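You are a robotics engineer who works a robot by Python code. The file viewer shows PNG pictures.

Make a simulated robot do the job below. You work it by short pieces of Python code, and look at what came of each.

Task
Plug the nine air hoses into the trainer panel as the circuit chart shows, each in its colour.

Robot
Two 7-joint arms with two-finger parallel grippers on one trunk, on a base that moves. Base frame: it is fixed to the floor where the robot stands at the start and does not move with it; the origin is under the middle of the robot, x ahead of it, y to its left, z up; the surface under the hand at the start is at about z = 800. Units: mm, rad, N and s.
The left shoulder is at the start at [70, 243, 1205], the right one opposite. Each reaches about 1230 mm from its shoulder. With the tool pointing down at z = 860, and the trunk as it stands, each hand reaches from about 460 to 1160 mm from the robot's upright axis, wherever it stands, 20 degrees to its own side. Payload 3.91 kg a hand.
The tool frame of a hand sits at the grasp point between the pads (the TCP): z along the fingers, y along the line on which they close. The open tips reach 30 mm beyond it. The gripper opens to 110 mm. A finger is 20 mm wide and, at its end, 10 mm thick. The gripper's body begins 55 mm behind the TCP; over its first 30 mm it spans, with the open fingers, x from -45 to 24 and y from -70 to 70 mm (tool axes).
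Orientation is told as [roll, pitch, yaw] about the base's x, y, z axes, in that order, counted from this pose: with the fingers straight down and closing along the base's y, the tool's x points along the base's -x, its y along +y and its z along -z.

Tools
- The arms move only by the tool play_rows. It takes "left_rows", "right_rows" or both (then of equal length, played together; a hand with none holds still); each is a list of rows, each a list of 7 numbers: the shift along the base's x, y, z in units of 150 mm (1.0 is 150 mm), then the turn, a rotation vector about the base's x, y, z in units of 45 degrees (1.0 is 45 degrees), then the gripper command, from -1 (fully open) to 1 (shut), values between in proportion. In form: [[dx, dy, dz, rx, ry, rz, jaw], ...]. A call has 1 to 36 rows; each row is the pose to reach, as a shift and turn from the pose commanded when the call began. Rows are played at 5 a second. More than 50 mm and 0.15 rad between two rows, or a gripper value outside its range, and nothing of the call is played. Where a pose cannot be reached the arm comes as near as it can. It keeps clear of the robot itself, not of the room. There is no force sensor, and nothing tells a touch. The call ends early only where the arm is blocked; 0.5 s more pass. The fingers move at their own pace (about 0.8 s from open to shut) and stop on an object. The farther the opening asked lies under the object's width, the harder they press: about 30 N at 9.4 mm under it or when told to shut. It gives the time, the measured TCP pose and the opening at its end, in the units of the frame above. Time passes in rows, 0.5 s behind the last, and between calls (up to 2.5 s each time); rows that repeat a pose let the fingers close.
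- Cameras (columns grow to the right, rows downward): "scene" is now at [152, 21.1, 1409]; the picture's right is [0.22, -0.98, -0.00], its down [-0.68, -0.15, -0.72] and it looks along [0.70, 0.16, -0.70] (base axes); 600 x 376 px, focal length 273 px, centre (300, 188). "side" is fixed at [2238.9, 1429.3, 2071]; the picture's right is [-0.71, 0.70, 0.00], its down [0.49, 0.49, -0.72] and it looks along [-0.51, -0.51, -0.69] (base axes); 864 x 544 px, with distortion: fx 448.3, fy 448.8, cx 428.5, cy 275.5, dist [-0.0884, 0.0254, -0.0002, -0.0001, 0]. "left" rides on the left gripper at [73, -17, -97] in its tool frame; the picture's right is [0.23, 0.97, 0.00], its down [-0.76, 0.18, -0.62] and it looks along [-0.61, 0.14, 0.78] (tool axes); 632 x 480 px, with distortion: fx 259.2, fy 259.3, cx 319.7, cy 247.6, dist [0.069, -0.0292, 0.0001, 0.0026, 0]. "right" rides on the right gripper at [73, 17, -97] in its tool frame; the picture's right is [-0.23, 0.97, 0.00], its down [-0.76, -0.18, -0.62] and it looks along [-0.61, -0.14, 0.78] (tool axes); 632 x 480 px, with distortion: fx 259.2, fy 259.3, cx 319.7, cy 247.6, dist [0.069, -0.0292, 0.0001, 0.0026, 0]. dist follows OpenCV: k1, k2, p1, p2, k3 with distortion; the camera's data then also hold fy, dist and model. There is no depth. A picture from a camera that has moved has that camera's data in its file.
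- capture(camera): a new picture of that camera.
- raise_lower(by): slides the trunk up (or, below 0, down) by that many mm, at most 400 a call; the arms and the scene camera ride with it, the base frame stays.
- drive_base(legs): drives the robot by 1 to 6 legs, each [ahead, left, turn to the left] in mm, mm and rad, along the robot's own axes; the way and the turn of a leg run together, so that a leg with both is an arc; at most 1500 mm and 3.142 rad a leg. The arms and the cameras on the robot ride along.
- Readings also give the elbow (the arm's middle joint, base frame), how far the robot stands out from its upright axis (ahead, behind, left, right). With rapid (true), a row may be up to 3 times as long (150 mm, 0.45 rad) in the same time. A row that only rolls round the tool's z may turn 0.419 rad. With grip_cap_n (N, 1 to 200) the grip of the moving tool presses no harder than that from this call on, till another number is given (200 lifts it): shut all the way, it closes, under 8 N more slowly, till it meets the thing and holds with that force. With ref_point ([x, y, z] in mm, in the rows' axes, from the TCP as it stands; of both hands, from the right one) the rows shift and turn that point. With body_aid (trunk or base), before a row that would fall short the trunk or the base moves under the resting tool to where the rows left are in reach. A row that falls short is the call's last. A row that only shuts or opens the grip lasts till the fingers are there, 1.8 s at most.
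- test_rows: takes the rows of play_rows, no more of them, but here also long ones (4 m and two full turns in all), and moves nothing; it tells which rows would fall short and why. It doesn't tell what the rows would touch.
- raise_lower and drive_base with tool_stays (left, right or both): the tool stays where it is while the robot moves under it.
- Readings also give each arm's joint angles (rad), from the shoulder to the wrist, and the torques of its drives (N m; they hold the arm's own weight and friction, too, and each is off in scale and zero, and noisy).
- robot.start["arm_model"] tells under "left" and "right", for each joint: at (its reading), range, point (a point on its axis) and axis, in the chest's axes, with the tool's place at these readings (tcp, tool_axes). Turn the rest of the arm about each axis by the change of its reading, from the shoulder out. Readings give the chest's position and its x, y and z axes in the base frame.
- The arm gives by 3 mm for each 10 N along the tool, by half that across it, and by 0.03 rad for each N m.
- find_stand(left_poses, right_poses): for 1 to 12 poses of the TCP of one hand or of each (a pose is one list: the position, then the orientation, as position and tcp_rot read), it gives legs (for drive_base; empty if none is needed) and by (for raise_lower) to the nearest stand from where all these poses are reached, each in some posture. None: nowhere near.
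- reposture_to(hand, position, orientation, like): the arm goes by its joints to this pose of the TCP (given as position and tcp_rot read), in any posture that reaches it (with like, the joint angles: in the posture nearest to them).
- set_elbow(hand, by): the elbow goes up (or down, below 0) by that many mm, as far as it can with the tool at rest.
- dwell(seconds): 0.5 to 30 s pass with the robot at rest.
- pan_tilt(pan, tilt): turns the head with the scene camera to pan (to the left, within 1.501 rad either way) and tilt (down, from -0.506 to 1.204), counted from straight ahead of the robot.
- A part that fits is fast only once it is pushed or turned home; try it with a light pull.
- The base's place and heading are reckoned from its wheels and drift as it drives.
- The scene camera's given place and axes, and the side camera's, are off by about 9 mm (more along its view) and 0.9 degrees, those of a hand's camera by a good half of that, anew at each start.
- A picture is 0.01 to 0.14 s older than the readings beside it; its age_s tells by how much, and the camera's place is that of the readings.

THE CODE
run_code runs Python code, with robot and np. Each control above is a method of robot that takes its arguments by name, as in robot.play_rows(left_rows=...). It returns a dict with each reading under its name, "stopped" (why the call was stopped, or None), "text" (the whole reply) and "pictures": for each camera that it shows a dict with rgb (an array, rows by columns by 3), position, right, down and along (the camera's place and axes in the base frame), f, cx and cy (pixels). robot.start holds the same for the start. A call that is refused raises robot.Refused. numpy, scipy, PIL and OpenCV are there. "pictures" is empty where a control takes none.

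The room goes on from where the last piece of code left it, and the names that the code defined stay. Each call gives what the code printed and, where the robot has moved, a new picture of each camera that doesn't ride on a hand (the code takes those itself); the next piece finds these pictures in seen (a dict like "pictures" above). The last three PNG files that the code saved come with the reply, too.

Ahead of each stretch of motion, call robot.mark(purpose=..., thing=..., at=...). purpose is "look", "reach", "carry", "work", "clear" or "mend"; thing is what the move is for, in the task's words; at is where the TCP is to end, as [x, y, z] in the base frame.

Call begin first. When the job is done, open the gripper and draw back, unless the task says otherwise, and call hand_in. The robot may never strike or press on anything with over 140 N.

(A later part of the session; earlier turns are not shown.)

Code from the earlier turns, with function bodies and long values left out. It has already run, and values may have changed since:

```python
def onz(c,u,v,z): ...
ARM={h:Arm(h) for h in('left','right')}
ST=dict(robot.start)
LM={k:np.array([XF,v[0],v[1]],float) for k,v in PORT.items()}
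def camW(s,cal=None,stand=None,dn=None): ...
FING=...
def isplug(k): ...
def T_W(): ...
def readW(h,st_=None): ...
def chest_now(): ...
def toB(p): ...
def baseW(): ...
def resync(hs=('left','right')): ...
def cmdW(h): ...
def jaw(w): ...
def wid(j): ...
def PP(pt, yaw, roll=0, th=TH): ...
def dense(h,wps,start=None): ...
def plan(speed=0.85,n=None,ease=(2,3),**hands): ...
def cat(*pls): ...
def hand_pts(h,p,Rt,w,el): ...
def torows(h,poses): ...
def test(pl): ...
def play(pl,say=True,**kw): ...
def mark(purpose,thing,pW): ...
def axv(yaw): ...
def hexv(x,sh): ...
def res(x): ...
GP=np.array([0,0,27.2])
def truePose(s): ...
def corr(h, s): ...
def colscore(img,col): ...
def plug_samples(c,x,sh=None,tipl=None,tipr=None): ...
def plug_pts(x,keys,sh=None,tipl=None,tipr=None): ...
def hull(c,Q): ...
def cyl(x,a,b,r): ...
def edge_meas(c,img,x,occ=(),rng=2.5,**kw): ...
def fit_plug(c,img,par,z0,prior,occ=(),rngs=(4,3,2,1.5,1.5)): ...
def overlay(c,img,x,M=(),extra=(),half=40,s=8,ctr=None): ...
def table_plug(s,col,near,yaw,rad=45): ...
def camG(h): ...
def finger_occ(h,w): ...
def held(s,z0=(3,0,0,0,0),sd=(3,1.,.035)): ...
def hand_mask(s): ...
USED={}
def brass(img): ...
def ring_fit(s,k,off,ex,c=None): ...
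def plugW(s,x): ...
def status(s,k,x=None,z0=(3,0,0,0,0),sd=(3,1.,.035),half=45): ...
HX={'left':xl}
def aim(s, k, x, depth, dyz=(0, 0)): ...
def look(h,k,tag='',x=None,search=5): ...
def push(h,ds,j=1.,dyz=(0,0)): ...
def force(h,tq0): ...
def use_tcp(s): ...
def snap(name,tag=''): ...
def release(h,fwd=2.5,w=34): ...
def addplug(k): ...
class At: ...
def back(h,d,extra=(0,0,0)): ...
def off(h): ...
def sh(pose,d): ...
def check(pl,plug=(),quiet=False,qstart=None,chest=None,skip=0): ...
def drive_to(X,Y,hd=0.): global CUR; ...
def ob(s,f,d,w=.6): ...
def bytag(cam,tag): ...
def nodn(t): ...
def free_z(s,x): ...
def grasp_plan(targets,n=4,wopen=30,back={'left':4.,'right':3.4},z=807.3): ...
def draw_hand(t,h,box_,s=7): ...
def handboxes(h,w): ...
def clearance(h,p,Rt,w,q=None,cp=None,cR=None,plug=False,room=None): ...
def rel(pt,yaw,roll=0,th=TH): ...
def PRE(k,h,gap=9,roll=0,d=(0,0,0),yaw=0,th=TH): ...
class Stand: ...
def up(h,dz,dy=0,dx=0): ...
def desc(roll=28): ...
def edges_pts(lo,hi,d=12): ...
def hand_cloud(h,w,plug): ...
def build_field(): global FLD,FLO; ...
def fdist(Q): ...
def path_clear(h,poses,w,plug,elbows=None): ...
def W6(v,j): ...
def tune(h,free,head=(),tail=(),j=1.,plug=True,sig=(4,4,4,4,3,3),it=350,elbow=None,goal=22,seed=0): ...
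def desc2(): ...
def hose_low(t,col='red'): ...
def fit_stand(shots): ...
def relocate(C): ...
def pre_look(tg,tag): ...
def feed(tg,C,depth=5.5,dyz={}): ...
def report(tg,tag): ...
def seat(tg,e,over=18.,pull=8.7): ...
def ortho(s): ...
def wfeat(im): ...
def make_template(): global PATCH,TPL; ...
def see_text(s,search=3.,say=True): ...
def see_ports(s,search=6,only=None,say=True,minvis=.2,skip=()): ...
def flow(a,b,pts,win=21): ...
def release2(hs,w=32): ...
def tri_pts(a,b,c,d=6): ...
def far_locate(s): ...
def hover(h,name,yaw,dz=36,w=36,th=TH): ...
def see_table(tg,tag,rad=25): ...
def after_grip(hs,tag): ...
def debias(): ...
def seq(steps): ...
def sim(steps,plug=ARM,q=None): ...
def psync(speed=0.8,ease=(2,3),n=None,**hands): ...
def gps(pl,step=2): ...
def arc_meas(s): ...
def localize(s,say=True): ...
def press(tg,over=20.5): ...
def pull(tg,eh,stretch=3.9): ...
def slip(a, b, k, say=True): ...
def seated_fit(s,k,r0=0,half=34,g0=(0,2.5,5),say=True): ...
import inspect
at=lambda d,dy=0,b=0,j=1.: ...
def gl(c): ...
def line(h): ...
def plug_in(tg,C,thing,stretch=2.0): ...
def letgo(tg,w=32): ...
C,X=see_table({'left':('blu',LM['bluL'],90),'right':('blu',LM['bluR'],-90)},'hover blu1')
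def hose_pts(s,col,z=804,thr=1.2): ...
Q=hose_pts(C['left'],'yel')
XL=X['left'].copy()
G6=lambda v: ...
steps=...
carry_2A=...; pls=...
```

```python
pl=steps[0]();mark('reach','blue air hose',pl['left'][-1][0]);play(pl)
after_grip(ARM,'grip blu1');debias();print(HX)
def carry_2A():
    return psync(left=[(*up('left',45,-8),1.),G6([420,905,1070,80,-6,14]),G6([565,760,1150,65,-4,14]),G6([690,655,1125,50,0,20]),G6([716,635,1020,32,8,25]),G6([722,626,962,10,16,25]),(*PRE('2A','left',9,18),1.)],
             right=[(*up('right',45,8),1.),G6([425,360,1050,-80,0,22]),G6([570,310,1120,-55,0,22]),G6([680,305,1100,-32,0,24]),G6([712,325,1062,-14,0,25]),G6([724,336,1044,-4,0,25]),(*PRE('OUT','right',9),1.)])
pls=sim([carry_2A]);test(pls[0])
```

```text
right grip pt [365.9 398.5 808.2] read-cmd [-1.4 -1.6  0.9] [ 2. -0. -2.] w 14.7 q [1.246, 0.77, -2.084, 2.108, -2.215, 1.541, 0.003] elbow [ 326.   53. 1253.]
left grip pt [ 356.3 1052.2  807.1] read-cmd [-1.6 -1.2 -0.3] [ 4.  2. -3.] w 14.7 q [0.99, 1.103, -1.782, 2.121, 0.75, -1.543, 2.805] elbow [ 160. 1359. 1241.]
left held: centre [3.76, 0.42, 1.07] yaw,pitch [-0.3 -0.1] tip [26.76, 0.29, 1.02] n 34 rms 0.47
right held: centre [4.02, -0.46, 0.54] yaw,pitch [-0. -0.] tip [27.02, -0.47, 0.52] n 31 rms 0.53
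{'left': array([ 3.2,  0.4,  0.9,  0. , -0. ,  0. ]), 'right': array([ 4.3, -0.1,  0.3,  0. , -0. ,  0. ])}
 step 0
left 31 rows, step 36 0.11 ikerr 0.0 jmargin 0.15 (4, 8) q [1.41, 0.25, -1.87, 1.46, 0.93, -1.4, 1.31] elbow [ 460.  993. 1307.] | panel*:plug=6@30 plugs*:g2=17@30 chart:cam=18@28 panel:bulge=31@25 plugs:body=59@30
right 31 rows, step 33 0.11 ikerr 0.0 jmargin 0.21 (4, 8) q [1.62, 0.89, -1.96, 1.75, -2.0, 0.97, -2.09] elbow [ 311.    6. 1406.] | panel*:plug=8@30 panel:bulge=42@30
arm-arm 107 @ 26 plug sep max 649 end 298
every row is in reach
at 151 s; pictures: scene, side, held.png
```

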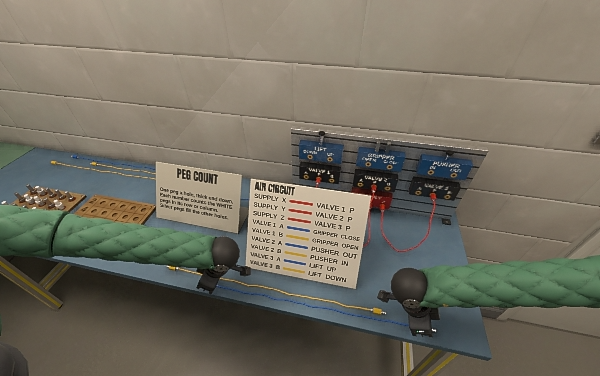

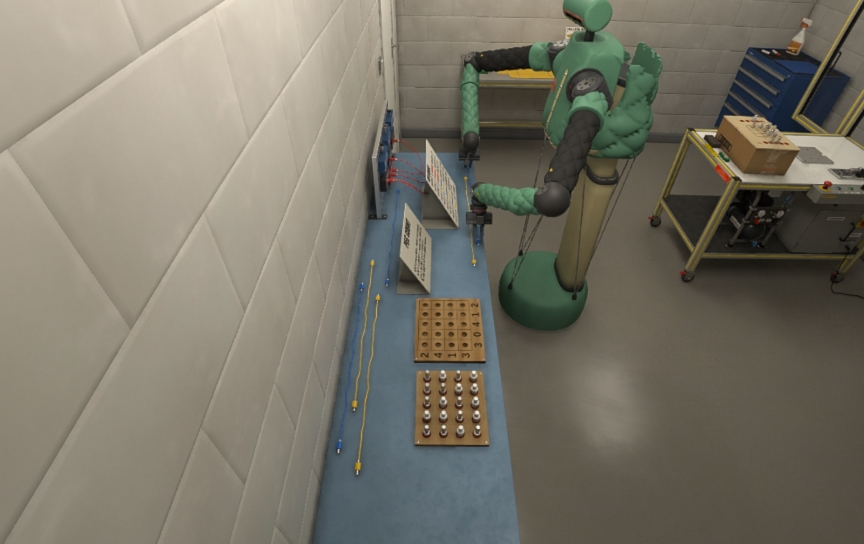

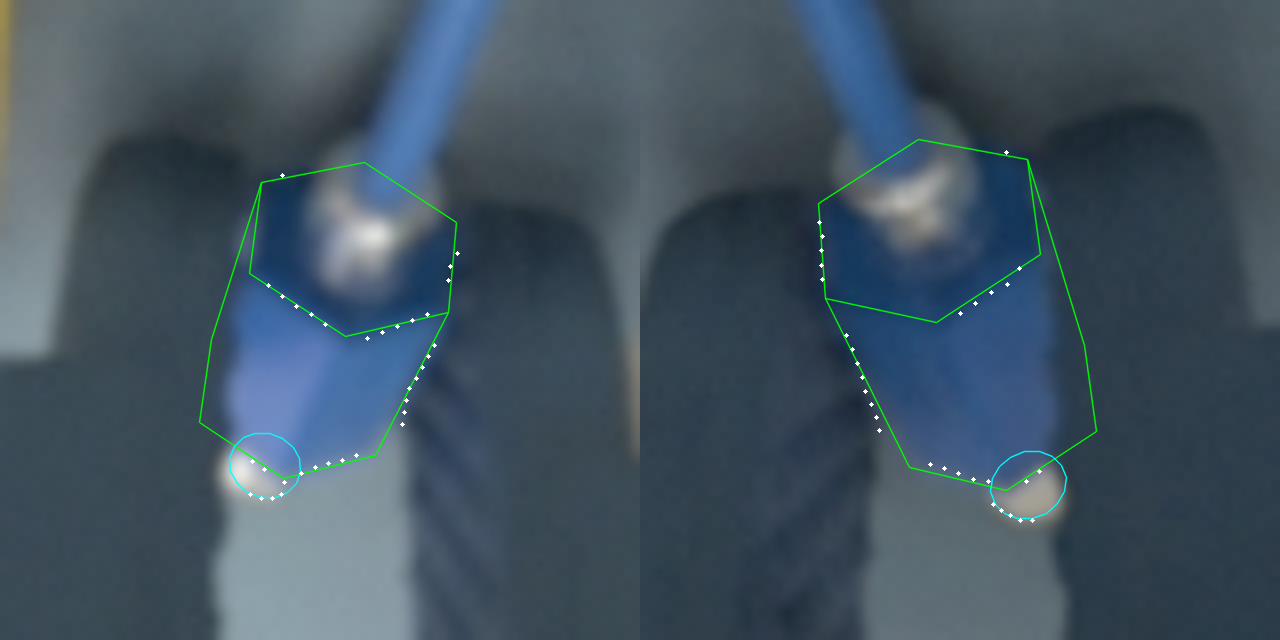

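```python
mark('carry','blue air hose to VALVE 2 A and PUSHER OUT',pls[0]['left'][-1][0]);play(pls[0])
tg={'left':'2A','right':'OUT'};C=pre_look(tg,'pre 2A')
for h in ARM: held(C[h],z0=(HX[h][0],HX[h][2],0,0,0),sd=(3,.5,.02))
for h,k,r in[('left','2P',0),('left','1P',20),('left','X',40),('right','3P',0)]:
    try: seated_fit(C[h],k,r)
    except Exception as ex: print(k,'n/a')
```

```text
left grip pt [734.1 622.5 943.3] read-cmd [-1.8 -0.4 -0.7] [ 1. -3.  2.] w 14.7 q [1.422, 0.265, -1.876, 1.508, 0.915, -1.41, 1.349] elbow [ 459. 1001. 1315.]
right grip pt [ 732.9  338.4 1038.9] read-cmd [-1.7 -1.8 -0.6] [ 3.  3. -5.] w 14.7 q [1.63, 0.915, -1.951, 1.792, -2.021, 0.988, -2.063] elbow [ 304.   -4. 1411.]
left ports: DOWN(1.6,1.5;n80) 2B(0.8,1.6;n80) 2A(1.0,1.1;n25) 1B(1.1,1.0;n80) 1A(1.5,0.9;n73)
left letters 18 arcs {'2P': 3, '1P': 27} dn [-0.1 -0.1 -1.1] rms 0.41 tip sd [0.11, 0.07, 0.07]
left 2A tip-port [-10.73, -0.69, -1.61] axis yaw,pitch [0.1, 0.1]
right ports: IN(0.5,-1.4;n80) 3B(0.1,-1.0;n48) 3A(0.1,-1.2;n80) 2B(0.4,-1.7;n80)
right letters 14 arcs {'OUT': 11, '3P': 3} dn [ 0.4 -0.   0.7] rms 0.32 tip sd [0.22, 0.07, 0.12]
right OUT tip-port [-10.46, -2.13, -0.08] axis yaw,pitch [-0.4, -0.2]
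left held: centre [3.81, 0.46, 1.31] yaw,pitch [-0.1  0.2] tip [26.81, 0.43, 1.37] n 28 rms 0.43
right held: centre [4.66, -0.21, 0.58] yaw,pitch [ 0.3 -0.1] tip [27.66, -0.1, 0.53] n 19 rms 0.59
2P left pre 2A gap 0.45 roll -2 rear pts 10.0
1P left pre 2A gap 2.75 roll 26 rear pts 6.8
X left pre 2A gap 0.34 roll 41 rear pts 7.5
3P right pre 2A gap 0.38 roll -2 rear pts 9.4
at 158 s; pictures: scene, side, b.png, a.png
```

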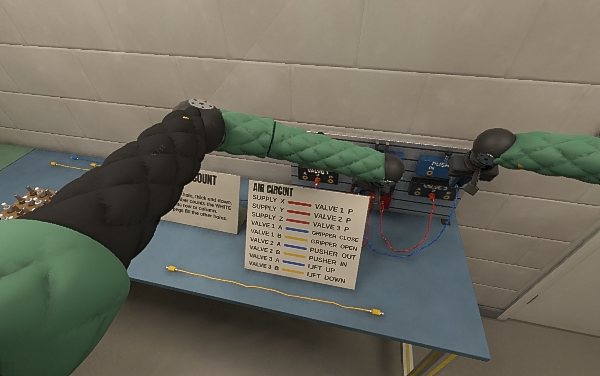

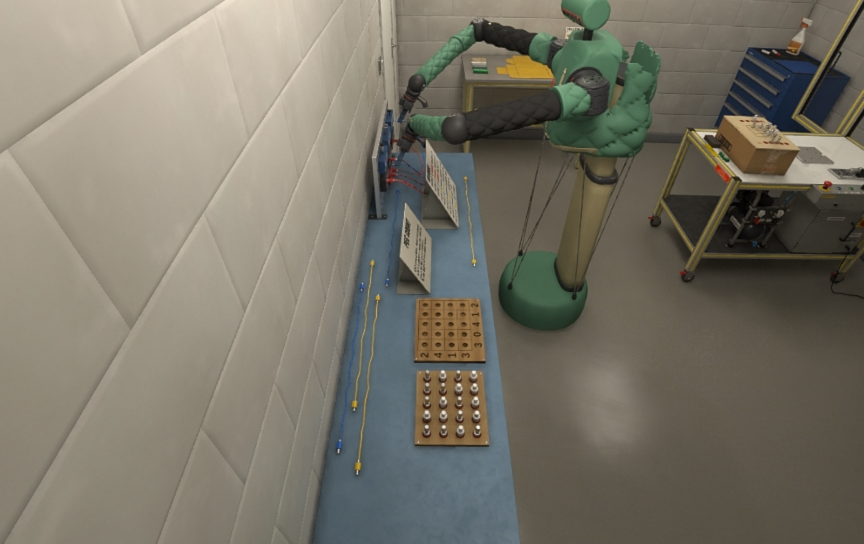

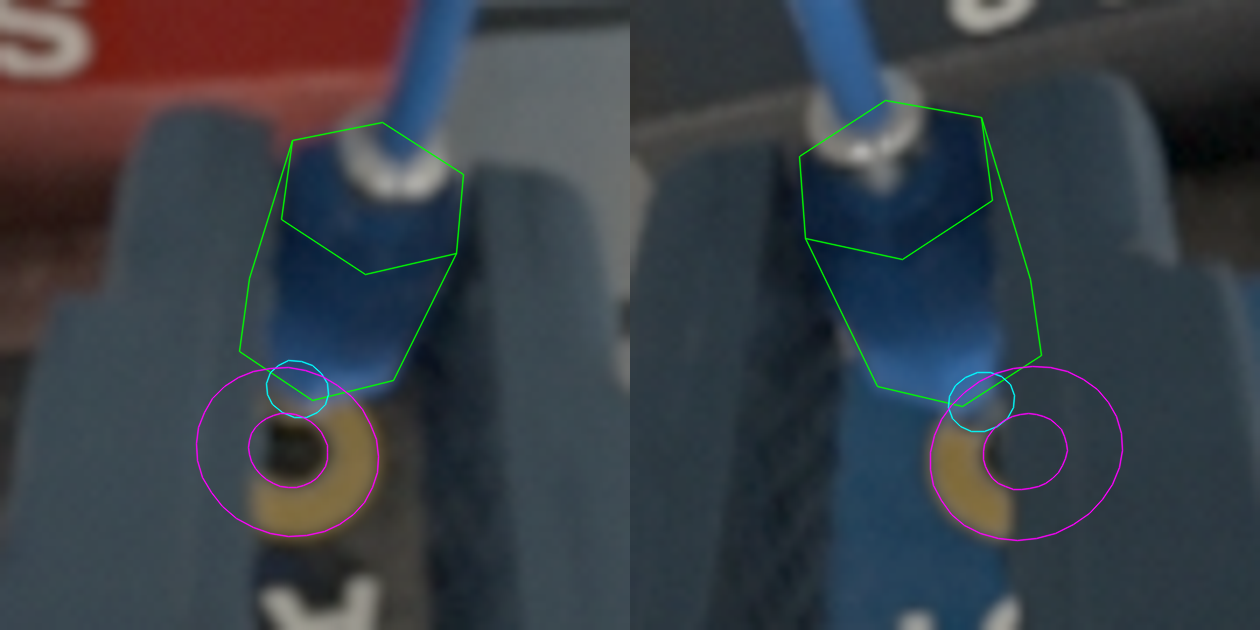

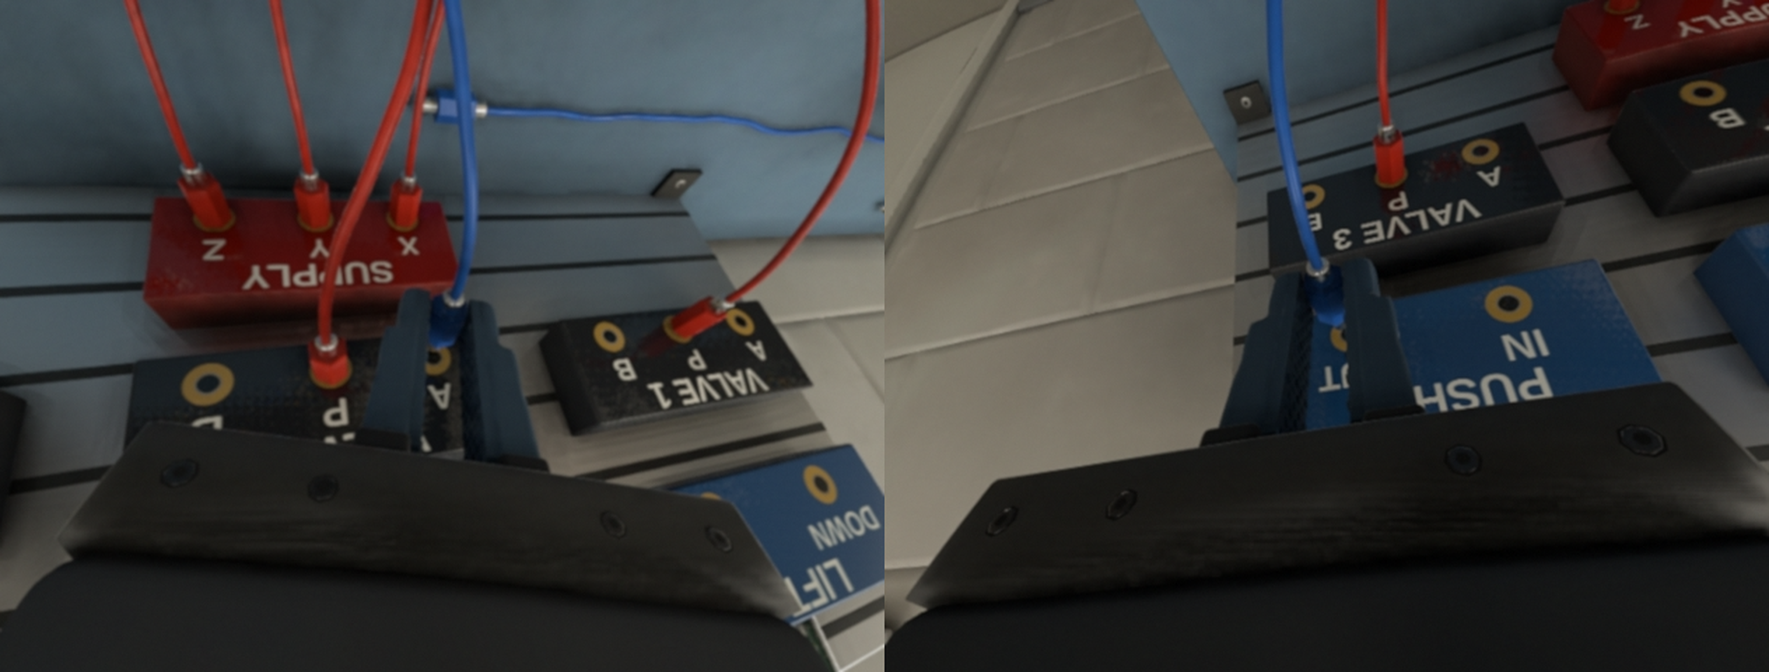

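```python
e=plug_in(tg,C,'blue air hose into VALVE 2 A and PUSHER OUT')
```

```text
left ports: UP(1.1,-0.7;n38) DOWN(1.1,-0.7;n78) 2B(1.2,-0.3;n80) 1B(0.8,-0.5;n80) 1A(1.0,-0.6;n76)
left letters 20 arcs {'2P': 3, '2A': 11, '1P': 29, 'Z': 2} dn [ 0.1 -0.5  0.1] rms 0.58 tip sd [0.08, 0.05, 0.06]
left 2A tip-port [4.45, 0.47, 0.05] axis yaw,pitch [0.1, -0.2]
   commanded depth 5.5 F [3.9 0.2 1. ] w 14.7
right ports: IN(-0.7,0.7;n80) 3B(0.4,1.4;n30) 3A(-0.5,1.8;n80) 2B(-1.7,2.0;n80)
right letters 14 arcs {'OUT': 11, '3P': 7} dn [-1.1  0.3  0.8] rms 0.41 tip sd [0.22, 0.07, 0.13]
right OUT tip-port [3.89, 0.34, -0.0] axis yaw,pitch [0.4, -0.1]
   commanded depth 5.5 F [ 6.7  0.6 -1.6] w 14.7
left ports: UP(0.5,1.0;n80) DOWN(1.0,0.8;n66) 2B(-1.6,1.0;n80) 1B(0.1,0.3;n80) 1A(0.5,0.1;n68)
left letters 19 arcs {'2P': 3, '1P': 28, 'X': 3} dn [ 0.2  0.7 -0.6] rms 0.59 tip sd [0.08, 0.05, 0.06]
left 2A tip-port [12.27, 0.36, -0.14] axis yaw,pitch [0.4, -1.0]
   commanded depth 20.5 F [23.4 -6.6  0.2] w 14.7
right ports: IN(-1.0,0.7;n80) 3B(-0.8,0.6;n32) 3A(-1.1,0.9;n80) 2B(-1.7,1.1;n76)
right letters 12 arcs {'3P': 17} dn [-0.2  0.3 -0.1] rms 0.37 tip sd [0.2, 0.08, 0.15]
right OUT tip-port [12.76, 0.43, -0.3] axis yaw,pitch [0.2, -0.9]
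   commanded depth 20.5 F [24.9  2.4 -2.5] w 14.7
left ports: UP(0.1,0.4;n72) DOWN(0.1,0.3;n66) 2B(0.0,0.7;n80) 1B(-0.1,0.3;n80) 1A(-0.0,0.1;n70)
left letters 20 arcs {'2P': 2, '1P': 28, 'Z': 3} dn [-0.2  0.1 -0.2] rms 0.6 tip sd [0.08, 0.05, 0.06]
left 2A tip-port [12.33, 0.32, -0.08] axis yaw,pitch [0.1, 0.1]
   commanded depth 10.27 F [-2.7  0.5  0.2] w 14.7
right ports: IN(-1.7,0.1;n79) 3B(-0.9,0.2;n34) 3A(-1.3,0.5;n80) 2B(-1.6,0.6;n78)
right letters 11 arcs {'3P': 5} dn [-0.2  0.9  0.4] rms 0.36 tip sd [0.22, 0.09, 0.15]
right OUT tip-port [12.72, 0.43, -0.31] axis yaw,pitch [0.4, 0.3]
   commanded depth 10.76 F [-4.4 -0.2  0.2] w 14.7
  ==> left 2A home 12.27 after pull 12.33 stretch 2.06
  ==> right OUT home 12.76 after pull 12.72 stretch 1.96
at 162 s; pictures: scene, side, b.png
```

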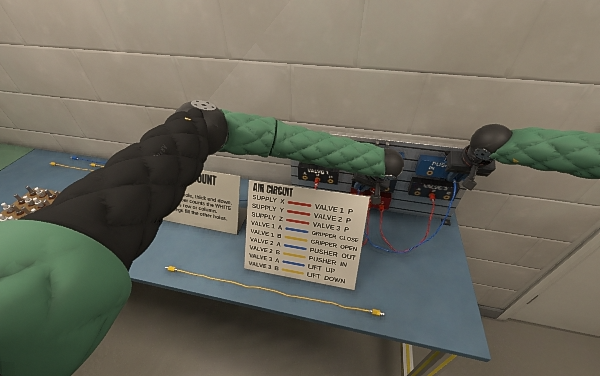

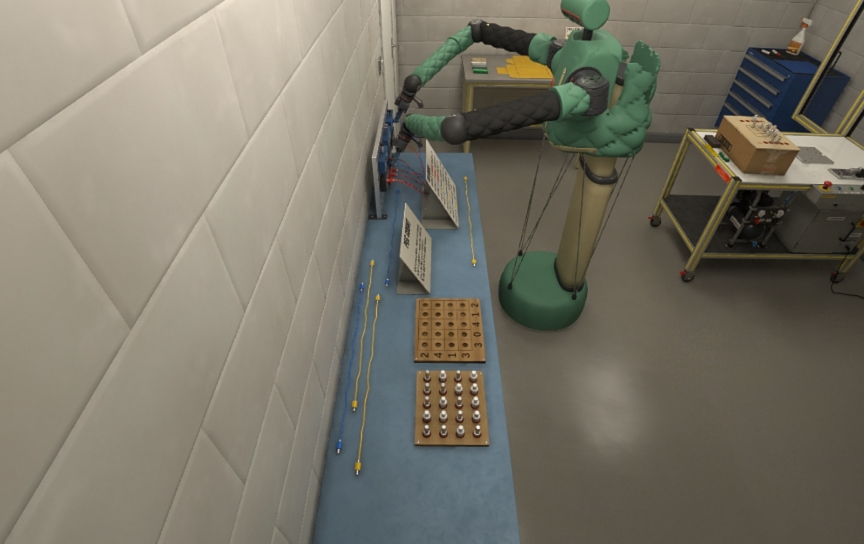

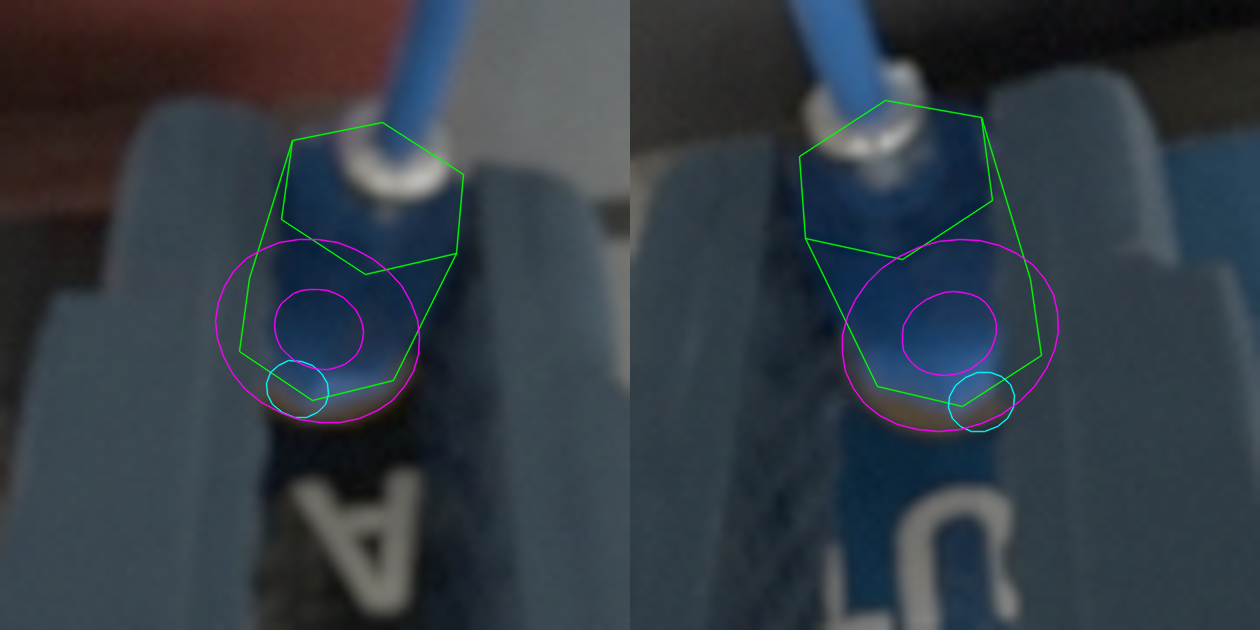

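```python
def done(tg,col):
    for k in tg.values(): USED[k]=col;addplug(k)
    build_field()
done(tg,'blu');J=jaw(30)
def to_yel():
    return psync(left=[(*back('left',32),J),W6([724,630,1000,10,12,25],J),W6([712,700,1075,38,0,22],J),W6([680,830,1140,68,0,16],J),W6([570,1020,1135,86,0,18],J),W6([430,1165,1000,90,0,22],jaw(36)),hover('left','yelL',90)],
                 right=[(*back('right',32),J),W6([722,341,1085,-3,0,25],J),W6([690,345,1105,-20,0,24],J),W6([620,375,1105,-48,0,22],J),W6([520,440,1070,-72,0,22],J),W6([420,515,960,-88,0,24],jaw(36)),hover('right','yelR',-90)],ease=(1,3))
def carry_1B():
    return psync(left=[(*up('left',45,-8),1.),G6([420,1120,1080,85,-5,16]),G6([540,1060,1190,80,0,14]),G6([700,985,1185,72,0,14]),G6([712,850,1100,55,0,22]),G6([714,765,1010,45,6,26]),G6([717,745,958,32,12,27]),G6([726,731,946,6,15,25]),(*PRE('1B','left',8,15),1.)],
                 right=[(*up('right',45,8),1.),G6([425,500,1080,-85,0,20]),G6([545,440,1190,-80,0,16]),G6([700,385,1190,-72,0,16]),G6([712,380,1150,-62,0,20]),G6([714,400,1125,-56,0,22]),G6([714,420,1112,-52,0,23]),G6([714,432,1106,-50,0,24]),G6([714,435,1105,-50,0,24])])
fake=lambda:plan(left=[(*hover('left','yelL',90,0)[:2],1.)],right=[(*hover('right','yelR',-90,0)[:2],1.)])
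pls=sim([lambda:letgo(tg,30),to_yel,fake,carry_1B],plug=());gps(pls[1],3);gps(pls[3],2)
```

```text
step 0
left 3 rows, step 6 0 ikerr 0.0 jmargin 0.63 (6, 1) q [1.41, 0.25, -1.86, 1.42, 0.93, -1.38, 1.28] elbow [ 467.  987. 1307.] | panel*:f1=0@0 plugs*:f1=0@0 panel:bulge=8@0 chart:cam=37@1 plugs:body=49@0
right 3 rows, step 6 0 ikerr 0.0 jmargin 0.63 (3, 1) q [1.61, 0.87, -1.94, 1.71, -1.99, 0.97, -2.11] elbow [ 328.   12. 1402.] | panel*:f1=0@0 plugs*:f2=0@0 panel:bulge=18@0
arm-arm 113 @ 0 plug sep max 296 end 296
 step 1
left 32 rows, step 37 0.111 ikerr 0.0 jmargin 0.23 (6, 17) q [1.06, 1.3, -1.78, 2.04, 0.8, -1.38, 2.55] elbow [  92. 1397. 1312.] | panel*:f2=7@0 plugs*:f1=9@0 chart:cam=13@2 panel:bulge=17@0
right 32 rows, step 28 0.11 ikerr 0.0 jmargin 0.3 (6, 24) q [1.27, 0.51, -2.01, 2.03, -2.06, 1.63, 0.11] elbow [ 410.  168. 1238.] | plugs*:f2=8@0 panel*:f2=8@0 panel:bulge=37@0 chart:body=56@31
arm-arm 107 @ 0 plug sep max 652 end 650
 step 2
left 4 rows, step 14 0.0 ikerr 0.0 jmargin 0.43 (7, 3) q [1.03, 1.26, -1.8, 1.99, 0.78, -1.34, 2.58] elbow [ 104. 1390. 1296.] | 
right 4 rows, step 14 0.0 ikerr 0.0 jmargin 0.38 (6, 0) q [1.23, 0.49, -2.03, 1.98, -2.09, 1.6, 0.11] elbow [ 407.  175. 1219.] | chart:body=38@3 chart*:g1=56@3
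arm-arm 338 @ 0 plug sep max 650 end 650
 step 3
left 36 rows, step 36 0.109 ikerr 0.0 jmargin 0.23 (4, 8) q [1.41, 0.46, -1.85, 1.6, 0.88, -1.32, 1.28] elbow [ 434. 1094. 1311.] | chart:cam=8@32 plugs*:f1=17@29 panel*:f1=24@35 panel:body=24@26
right 36 rows, step 36 0.049 ikerr 0.0 jmargin 0.26 (4, 8) q [1.62, 0.68, -1.82, 1.75, -1.97, 1.52, -1.14] elbow [ 394.   91. 1411.] | panel*:f1=41@35 chart:body=43@0 chart*:g1=58@0
arm-arm 62 @ 30 plug sep max 645 end 334
0 [[753, 617, 961], [752, 342, 1056]]
3 [[721, 637, 1010], [717, 341, 1089]]
6 [[715, 679, 1057], [699, 343, 1103]]
9 [[704, 739, 1104], [670, 352, 1105]]
12 [[681, 827, 1140], [622, 374, 1105]]
15 [[633, 926, 1139], [571, 404, 1094]]
18 [[573, 1017, 1135], [522, 439, 1071]]
21 [[507, 1095, 1099], [473, 475, 1033]]
24 [[447, 1153, 1028], [432, 507, 982]]
27 [[403, 1179, 932], [400, 528, 909]]
30 [[385, 1186, 852], [387, 535, 850]]
0 [[384, 1184, 819], [386, 539, 819]]
2 [[385, 1173, 877], [387, 542, 877]]
4 [[392, 1158, 947], [395, 532, 947]]
6 [[403, 1141, 1015], [407, 518, 1015]]
8 [[420, 1120, 1081], [425, 500, 1081]]
10 [[456, 1098, 1138], [462, 478, 1138]]
12 [[508, 1075, 1181], [513, 454, 1181]]
14 [[572, 1047, 1190], [577, 428, 1190]]
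16 [[640, 1024, 1189], [642, 405, 1190]]
18 [[699, 987, 1185], [699, 385, 1190]]
20 [[708, 924, 1156], [708, 381, 1175]]
22 [[711, 866, 1113], [711, 380, 1155]]
24 [[713, 812, 1066], [713, 384, 1140]]
26 [[714, 766, 1012], [714, 399, 1126]]
28 [[716, 747, 962], [714, 418, 1113]]
30 [[719, 739, 952], [714, 426, 1109]]
32 [[724, 733, 947], [714, 431, 1107]]
34 [[733, 728, 944], [714, 434, 1105]]
at 162 s; pictures: none, as the robot has not moved
```

```python
def to_yel():
    return psync(left=[(*back('left',30),J),W6([732,626,1000,12,17,24],J),W6([716,690,1078,38,4,21],J),W6([680,830,1140,68,0,16],J),W6([570,1020,1135,86,0,18],J),W6([430,1165,1000,90,0,22],jaw(36)),hover('left','yelL',90)],
                 right=[(*back('right',32),J),W6([722,341,1085,-3,0,25],J),W6([690,345,1105,-20,0,24],J),W6([620,375,1105,-48,0,22],J),W6([520,440,1070,-72,0,22],J),W6([420,515,960,-88,0,24],jaw(36)),hover('right','yelR',-90)],ease=(1,3))
pls=sim([lambda:letgo(tg,30),to_yel],plug=())
if check.min>=14:
    mark('clear','blue air hose in VALVE 2 A and PUSHER OUT',pls[0]['left'][-1][0]);play(pls[0],say=False)
    mark('reach','yellow air hose',pls[1]['left'][-1][0]);play(pls[1])
    C,X=see_table({'left':('yel',LM['yelL'],90),'right':('yel',LM['yelR'],-90)},'hover yel1')
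```

```text
step 0
left 3 rows, step 6 0 ikerr 0.0 jmargin 0.63 (6, 1) q [1.41, 0.25, -1.86, 1.42, 0.93, -1.38, 1.28] elbow [ 467.  987. 1307.] | panel*:f1=0@0 plugs*:f1=0@0 panel:bulge=8@0 chart:cam=37@1 plugs:body=49@0
right 3 rows, step 6 0 ikerr 0.0 jmargin 0.63 (3, 1) q [1.61, 0.87, -1.94, 1.71, -1.99, 0.97, -2.11] elbow [ 328.   12. 1402.] | panel*:f1=0@0 plugs*:f2=0@0 panel:bulge=18@0
arm-arm 113 @ 0 plug sep max 296 end 296
 step 1
left 32 rows, step 37 0.111 ikerr 0.0 jmargin 0.23 (6, 17) q [1.06, 1.3, -1.78, 2.04, 0.8, -1.38, 2.55] elbow [  92. 1397. 1312.] | panel*:f2=7@0 plugs*:f1=8@0 panel:bulge=17@0 chart:cam=19@1
right 32 rows, step 28 0.107 ikerr 0.0 jmargin 0.3 (6, 24) q [1.27, 0.51, -2.01, 2.03, -2.06, 1.63, 0.11] elbow [ 410.  168. 1238.] | plugs*:f2=8@0 panel*:f2=8@0 panel:bulge=37@0 chart:body=56@31
arm-arm 96 @ 2 plug sep max 652 end 650
left grip pt [ 383.3 1184.6  841.6] read-cmd [-0.4 -1.5 -1.7] [-2.  2.  2.] w 36.0 q [1.101, 1.302, -1.81, 2.063, 0.808, -1.398, 2.574] elbow [  87. 1403. 1313.]
right grip pt [384.2 531.8 842.9] read-cmd [-1.9 -3.4 -0.4] [ 0.  2. -4.] w 35.6 q [1.285, 0.527, -2.026, 2.054, -2.053, 1.62, 0.126] elbow [ 404.  165. 1249.]
left yel plug at [ 384.5 1189.7  808. ] yaw 90.8 roll 3 n 61 rms 0.38
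right yel plug at [385.  528.8 808. ] yaw -90.1 roll -2 n 63 rms 0.45
at 171 s; pictures: scene, side, a.png, b.png
```

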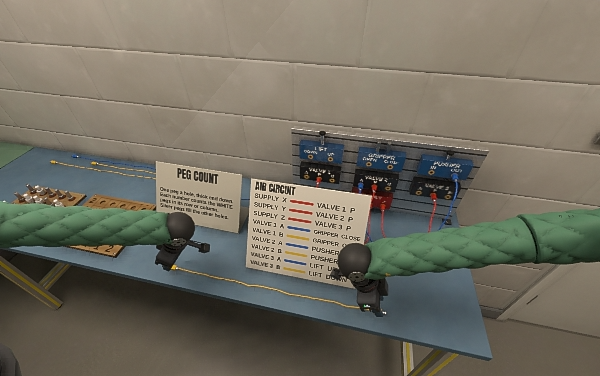

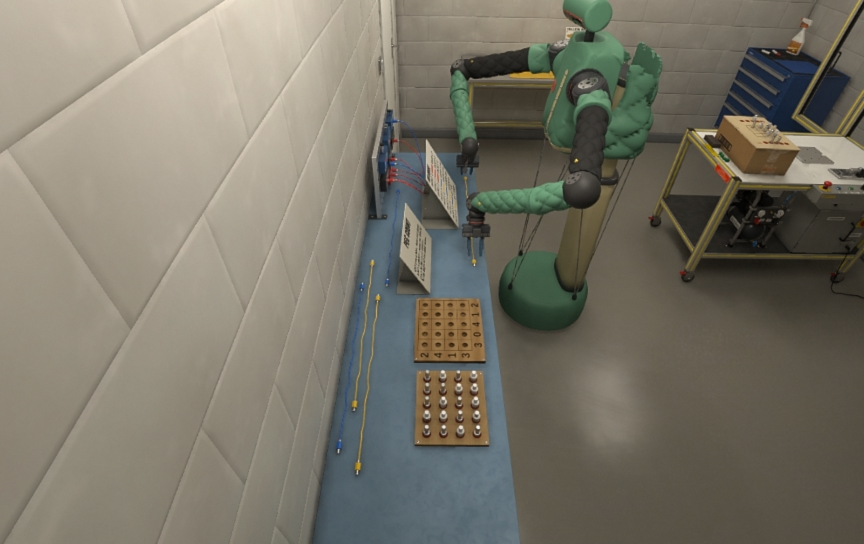

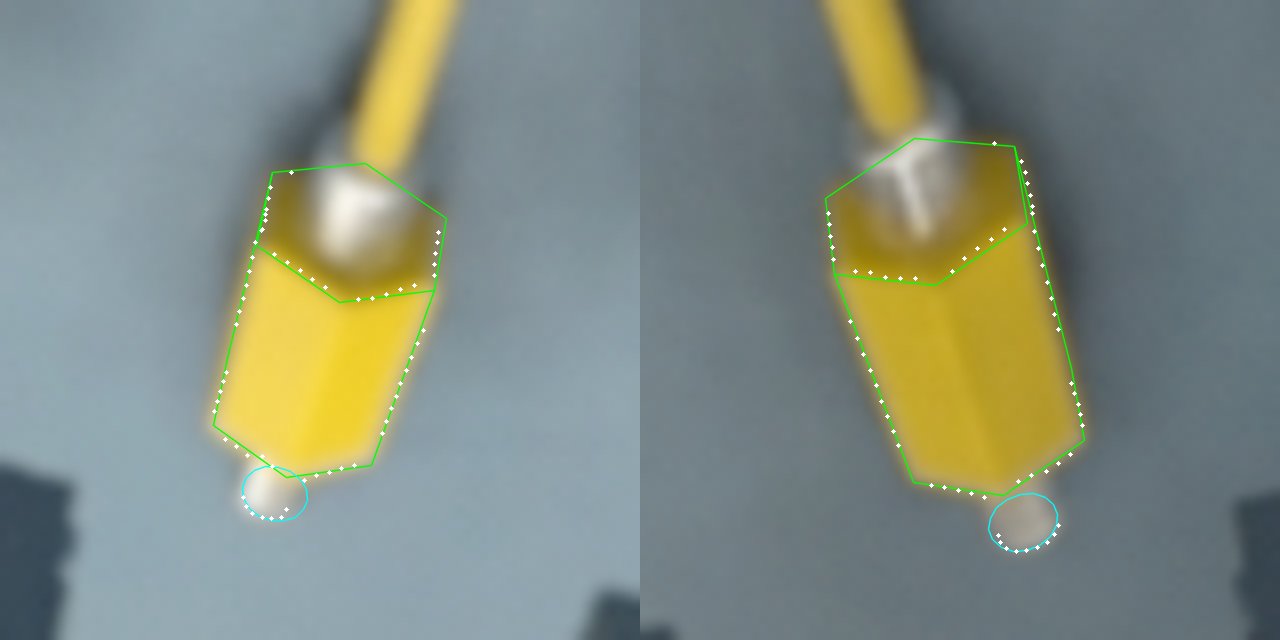

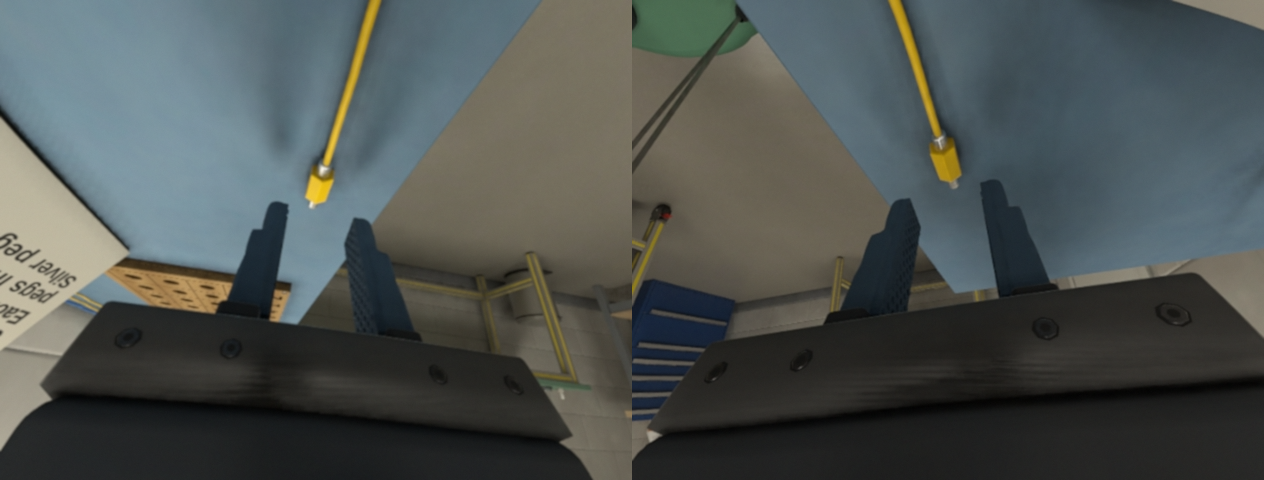

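```python
def grip_both(C,X,thing,tag,wopen=27,**kw):
    pl=grasp_plan({h:(X[h],C[h]) for h in X},wopen=wopen,back={'left':4.3,'right':4.},**kw);check(pl)
    mark('reach',thing,pl[next(iter(X))][-1][0]);play(pl,say=False);print({h:ST[h+'_gripper_width'] for h in X})
    keep_=dict(HX);after_grip(list(X),tag);debias()
    for h in ARM:
        if h not in X: HX[h]=keep_[h]
    print(HX)
grip_both(C,X,'yellow air hose','grip yel1')
def pose_clear(h,pose,w=15,plug=True):
    res,el=clearance(h,pose[0],pose[1],w,np.array(ST[h+'_joint angles']),*chest_now(),plug)
    return {k:int(v) for k,v in sorted(res.items(),key=lambda a:a[1]) if v<35 and 'fore' not in k and 'upper' not in k}
for rl in(0,8,15,22):
    for th in(20,23,25): print(rl,th,pose_clear('left',PRE('1B','left',8,rl,th=th)),pose_clear('left',PRE('1B','left',-12,rl,th=th),30,False))
```

```text
left 6 rows, step 14 0.005 ikerr 0.0 jmargin 0.41 (7, 3) q [1.07, 1.25, -1.83, 1.99, 0.79, -1.36, 2.59] elbow [ 107. 1395. 1293.] | 
right 6 rows, step 14 0.001 ikerr 0.0 jmargin 0.4 (6, 0) q [1.25, 0.5, -2.04, 1.98, -2.08, 1.58, 0.1] elbow [ 404.  181. 1228.] | chart:body=38@3 chart*:g1=52@3
arm-arm 338 @ 4 plug sep max 650 end 650
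{'left': 14.5, 'right': 14.8}
left held: centre [4.01, 0.21, 0.48] yaw,pitch [-0.  0.] tip [27.01, 0.2, 0.5] n 35 rms 0.42
right held: centre [4.59, -0.47, 1.37] yaw,pitch [-0.2  0.1] tip [27.59, -0.54, 1.42] n 36 rms 0.31
{'left': array([3.4, 0.4, 0.3, 0. , 0. , 0. ]), 'right': array([ 4.9, -0.1,  1.1,  0. ,  0. ,  0. ])}
0 20 {'plug-panel': 6, 'cam-chart': 10, 'f1-plugs': 24, 'f1-panel': 24, 'f2-panel': 24, 'bulge-panel': 25, 'g1-plugs': 25, 'g1-panel': 30, 'g2-panel': 30, 'plug-plugs': 33} {'f1-panel': 4, 'f2-panel': 4, 'bulge-panel': 5, 'g1-panel': 11, 'g2-panel': 11, 'g1-plugs': 15, 'f1-plugs': 16, 'body-panel': 21, 'cam-chart': 27, 'wrist-panel': 32}
0 23 {'plug-panel': 6, 'cam-chart': 9, 'f1-plugs': 24, 'f1-panel': 24, 'f2-panel': 24, 'g1-plugs': 24, 'bulge-panel': 31, 'g1-panel': 31, 'g2-panel': 31, 'plug-plugs': 33} {'f1-panel': 4, 'f2-panel': 4, 'bulge-panel': 11, 'g1-panel': 12, 'g2-panel': 12, 'g1-plugs': 14, 'f1-plugs': 16, 'body-panel': 25, 'cam-chart': 26}
0 25 {'plug-panel': 6, 'cam-chart': 9, 'g1-plugs': 23, 'f1-plugs': 24, 'f1-panel': 24, 'f2-panel': 24, 'g1-panel': 32, 'g2-panel': 32, 'plug-plugs': 33, 'bulge-panel': 34} {'f1-panel': 4, 'f2-panel': 4, 'g1-panel': 12, 'g2-panel': 12, 'g1-plugs': 13, 'bulge-panel': 14, 'f1-plugs': 16, 'cam-chart': 26, 'body-panel': 28}
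8 20 {'plug-panel': 6, 'cam-chart': 11, 'f2-panel': 24, 'f1-panel': 24, 'f1-plugs': 24, 'bulge-panel': 25, 'g1-plugs': 29, 'g1-panel': 30, 'g2-panel': 30, 'plug-plugs': 33} {'f2-panel': 4, 'f1-panel': 5, 'bulge-panel': 5, 'g1-panel': 10, 'g2-panel': 10, 'f1-plugs': 16, 'g1-plugs': 20, 'body-panel': 21, 'cam-chart': 29, 'wrist-panel': 32}
8 23 {'plug-panel': 6, 'cam-chart': 11, 'f1-panel': 24, 'f1-plugs': 24, 'f2-panel': 24, 'g1-plugs': 27, 'bulge-panel': 30, 'g2-panel': 31, 'g1-panel': 31, 'plug-plugs': 33} {'f1-panel': 4, 'f2-panel': 5, 'bulge-panel': 10, 'g2-panel': 11, 'g1-panel': 11, 'f1-plugs': 15, 'g1-plugs': 19, 'body-panel': 25, 'cam-chart': 28}
8 25 {'plug-panel': 6, 'cam-chart': 11, 'f1-plugs': 24, 'f1-panel': 24, 'f2-panel': 24, 'g1-plugs': 27, 'g2-panel': 32, 'g1-panel': 32, 'plug-plugs': 33, 'bulge-panel': 34} {'f1-panel': 4, 'f2-panel': 5, 'g2-panel': 12, 'g1-panel': 12, 'bulge-panel': 14, 'f1-plugs': 15, 'g1-plugs': 18, 'cam-chart': 28, 'body-panel': 28}
15 20 {'plug-panel': 6, 'cam-chart': 14, 'f1-panel': 24, 'f2-panel': 24, 'bulge-panel': 25, 'f1-plugs': 25, 'g2-panel': 30, 'g1-panel': 30, 'g1-plugs': 32, 'plug-plugs': 33} {'f1-panel': 4, 'f2-panel': 5, 'bulge-panel': 5, 'g1-panel': 10, 'g2-panel': 10, 'f1-plugs': 16, 'body-panel': 21, 'g1-plugs': 24, 'cam-chart': 31, 'wrist-panel': 33}
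15 23 {'plug-panel': 6, 'cam-chart': 13, 'f1-panel': 24, 'f2-panel': 24, 'f1-plugs': 25, 'bulge-panel': 30, 'g1-plugs': 31, 'g1-panel': 31, 'g2-panel': 31, 'plug-plugs': 33} {'f2-panel': 4, 'f1-panel': 5, 'bulge-panel': 10, 'g1-panel': 11, 'g2-panel': 11, 'f1-plugs': 15, 'g1-plugs': 23, 'body-panel': 25, 'cam-chart': 30}
15 25 {'plug-panel': 6, 'cam-chart': 13, 'f1-panel': 24, 'f2-panel': 24, 'f1-plugs': 25, 'g1-plugs': 29, 'g2-panel': 32, 'g1-panel': 32, 'plug-plugs': 33, 'bulge-panel': 34} {'f2-panel': 4, 'f1-panel': 5, 'g1-panel': 12, 'g2-panel': 12, 'bulge-panel': 14, 'f1-plugs': 15, 'g1-plugs': 22, 'body-panel': 28, 'cam-chart': 30}
22 20 {'plug-panel': 6, 'cam-chart': 17, 'f2-panel': 24, 'f1-panel': 24, 'bulge-panel': 25, 'f1-plugs': 26, 'g1-panel': 30, 'g2-panel': 30, 'plug-plugs': 33} {'f2-panel': 4, 'f1-panel': 4, 'bulge-panel': 5, 'g1-panel': 10, 'g2-panel': 10, 'f1-plugs': 17, 'body-panel': 21, 'g1-plugs': 28, 'cam-chart': 34}
22 23 {'plug-panel': 6, 'cam-chart': 16, 'f2-panel': 24, 'f1-panel': 24, 'f1-plugs': 26, 'bulge-panel': 31, 'g1-panel': 31, 'g2-panel': 31, 'plug-plugs': 33, 'g1-plugs': 34} {'f2-panel': 4, 'f1-panel': 4, 'bulge-panel': 11, 'g1-panel': 11, 'g2-panel': 11, 'f1-plugs': 16, 'body-panel': 25, 'g1-plugs': 26, 'cam-chart': 33}
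22 25 {'plug-panel': 6, 'cam-chart': 16, 'f2-panel': 24, 'f1-panel': 24, 'f1-plugs': 26, 'g1-panel': 32, 'g2-panel': 32, 'g1-plugs': 33, 'plug-plugs': 33, 'bulge-panel': 34} {'f2-panel': 4, 'f1-panel': 4, 'g1-panel': 12, 'g2-panel': 12, 'bulge-panel': 14, 'f1-plugs': 15, 'g1-plugs': 25, 'body-panel': 28, 'cam-chart': 33}
at 173 s; pictures: scene, side, held.png
```

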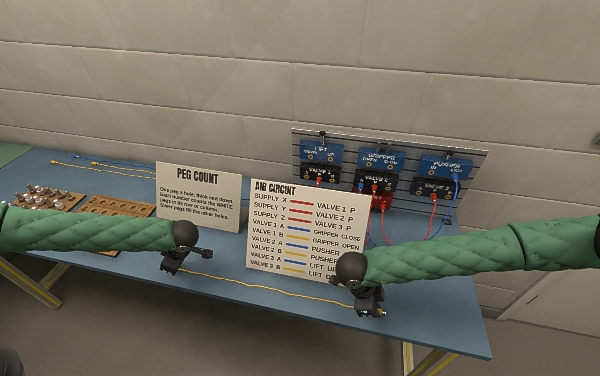

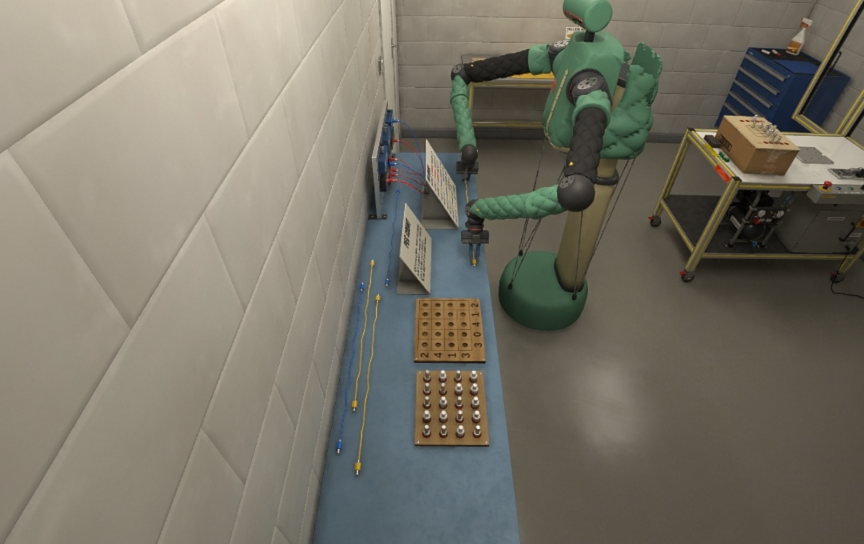

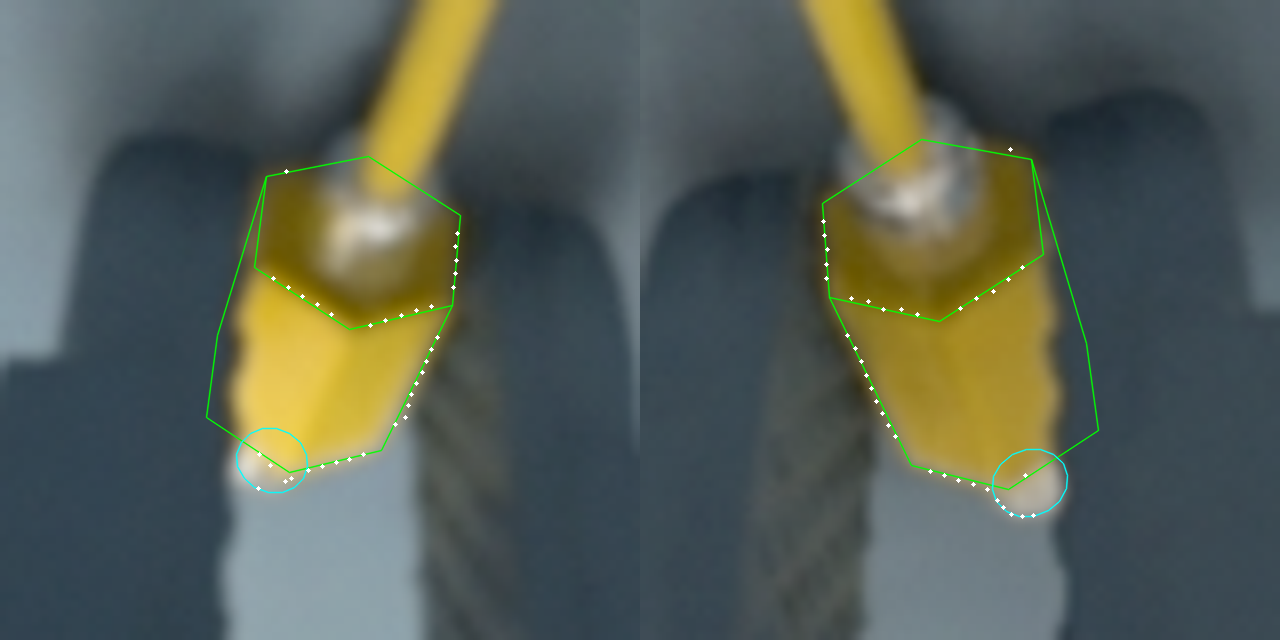

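```python
def carry_1B():
    return psync(left=[(*up('left',45,-8),1.),G6([420,1120,1080,85,-5,16]),G6([540,1060,1190,80,0,14]),G6([700,985,1185,72,0,14]),G6([712,850,1100,55,2,22]),G6([715,765,1012,45,12,26]),G6([720,739,962,30,21,26]),G6([730,730,947,8,23,24]),(*PRE('1B','left',7,22,th=24),1.)],
                 right=[(*up('right',45,8),1.),G6([425,500,1080,-85,0,20]),G6([545,440,1190,-80,0,16]),G6([700,385,1190,-72,0,16]),G6([712,380,1150,-62,0,20]),G6([714,395,1125,-56,0,22]),G6([714,410,1112,-52,0,23]),G6([714,418,1106,-50,0,24]),G6([714,420,1105,-50,0,24])])
pls=sim([carry_1B]);test(pls[0])
pl=pls[0]
for i in range(22,len(pl['left'])): print(i,(pl['left'][i][0]+pl['left'][i][1]@GP).round(),pose_clear('left',pl['left'][i]))
```

```text
step 0
left 36 rows, step 37 0.109 ikerr 0.0 jmargin 0.23 (4, 8) q [1.43, 0.39, -1.9, 1.54, 0.91, -1.41, 1.25] elbow [ 443. 1068. 1317.] | panel*:plug=5@35 panel:bulge=15@27 chart:cam=16@33 plugs*:plug=17@29 plugs:body=54@32
right 36 rows, step 36 0.048 ikerr 0.0 jmargin 0.27 (4, 8) q [1.63, 0.71, -1.83, 1.74, -1.96, 1.5, -1.17] elbow [ 379.   87. 1417.] | panel*:plug=39@35 chart:body=43@0 chart*:g1=57@0
arm-arm 50 @ 30 plug sep max 645 end 346
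every row is in reach
22 [ 711.  864. 1111.] {}
23 [ 713.  836. 1088.] {}
24 [ 713.  810. 1064.] {'body-panel': 24}
25 [ 714.  785. 1038.] {'bulge-panel': 23, 'body-panel': 30}
26 [ 715.  764. 1011.] {'body-panel': 18, 'bulge-panel': 24}
27 [717. 752. 988.] {'bulge-panel': 15, 'body-panel': 24, 'cam-chart': 29, 'plug-panel': 31}
28 [718. 743. 971.] {'plug-plugs': 20, 'bulge-panel': 20, 'body-panel': 26, 'plug-panel': 28, 'cam-chart': 28, 'f1-plugs': 32, 'g2-panel': 34, 'f2-panel': 34}
29 [721. 738. 960.] {'plug-plugs': 17, 'plug-panel': 24, 'bulge-panel': 25, 'f1-plugs': 26, 'cam-chart': 27, 'body-panel': 27, 'f2-panel': 33, 'g2-panel': 34}
30 [723. 735. 955.] {'plug-plugs': 20, 'plug-panel': 20, 'cam-chart': 23, 'f1-plugs': 24, 'bulge-panel': 26, 'body-panel': 32, 'f2-panel': 32}
31 [726. 733. 950.] {'plug-panel': 17, 'cam-chart': 20, 'f1-plugs': 24, 'plug-plugs': 24, 'bulge-panel': 26, 'f2-panel': 31}
32 [729. 731. 947.] {'plug-panel': 13, 'cam-chart': 17, 'f1-plugs': 24, 'plug-plugs': 29, 'bulge-panel': 29, 'f2-panel': 29, 'f1-panel': 33, 'g2-panel': 34}
33 [733. 729. 946.] {'plug-panel': 9, 'cam-chart': 16, 'f1-plugs': 24, 'f2-panel': 27, 'f1-panel': 29, 'bulge-panel': 30, 'plug-plugs': 31, 'g2-panel': 33, 'g1-plugs': 34}
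34 [736. 727. 945.] {'plug-panel': 6, 'cam-chart': 17, 'f2-panel': 24, 'f1-plugs': 25, 'f1-panel': 25, 'bulge-panel': 31, 'g2-panel': 32, 'plug-plugs': 32, 'g1-panel': 33, 'g1-plugs': 33}
35 [738. 727. 945.] {'plug-panel': 5, 'cam-chart': 17, 'f2-panel': 23, 'f1-panel': 23, 'f1-plugs': 25, 'g1-panel': 31, 'g2-panel': 31, 'bulge-panel': 31, 'plug-plugs': 33, 'g1-plugs': 33}
at 173 s; pictures: scene, side
```

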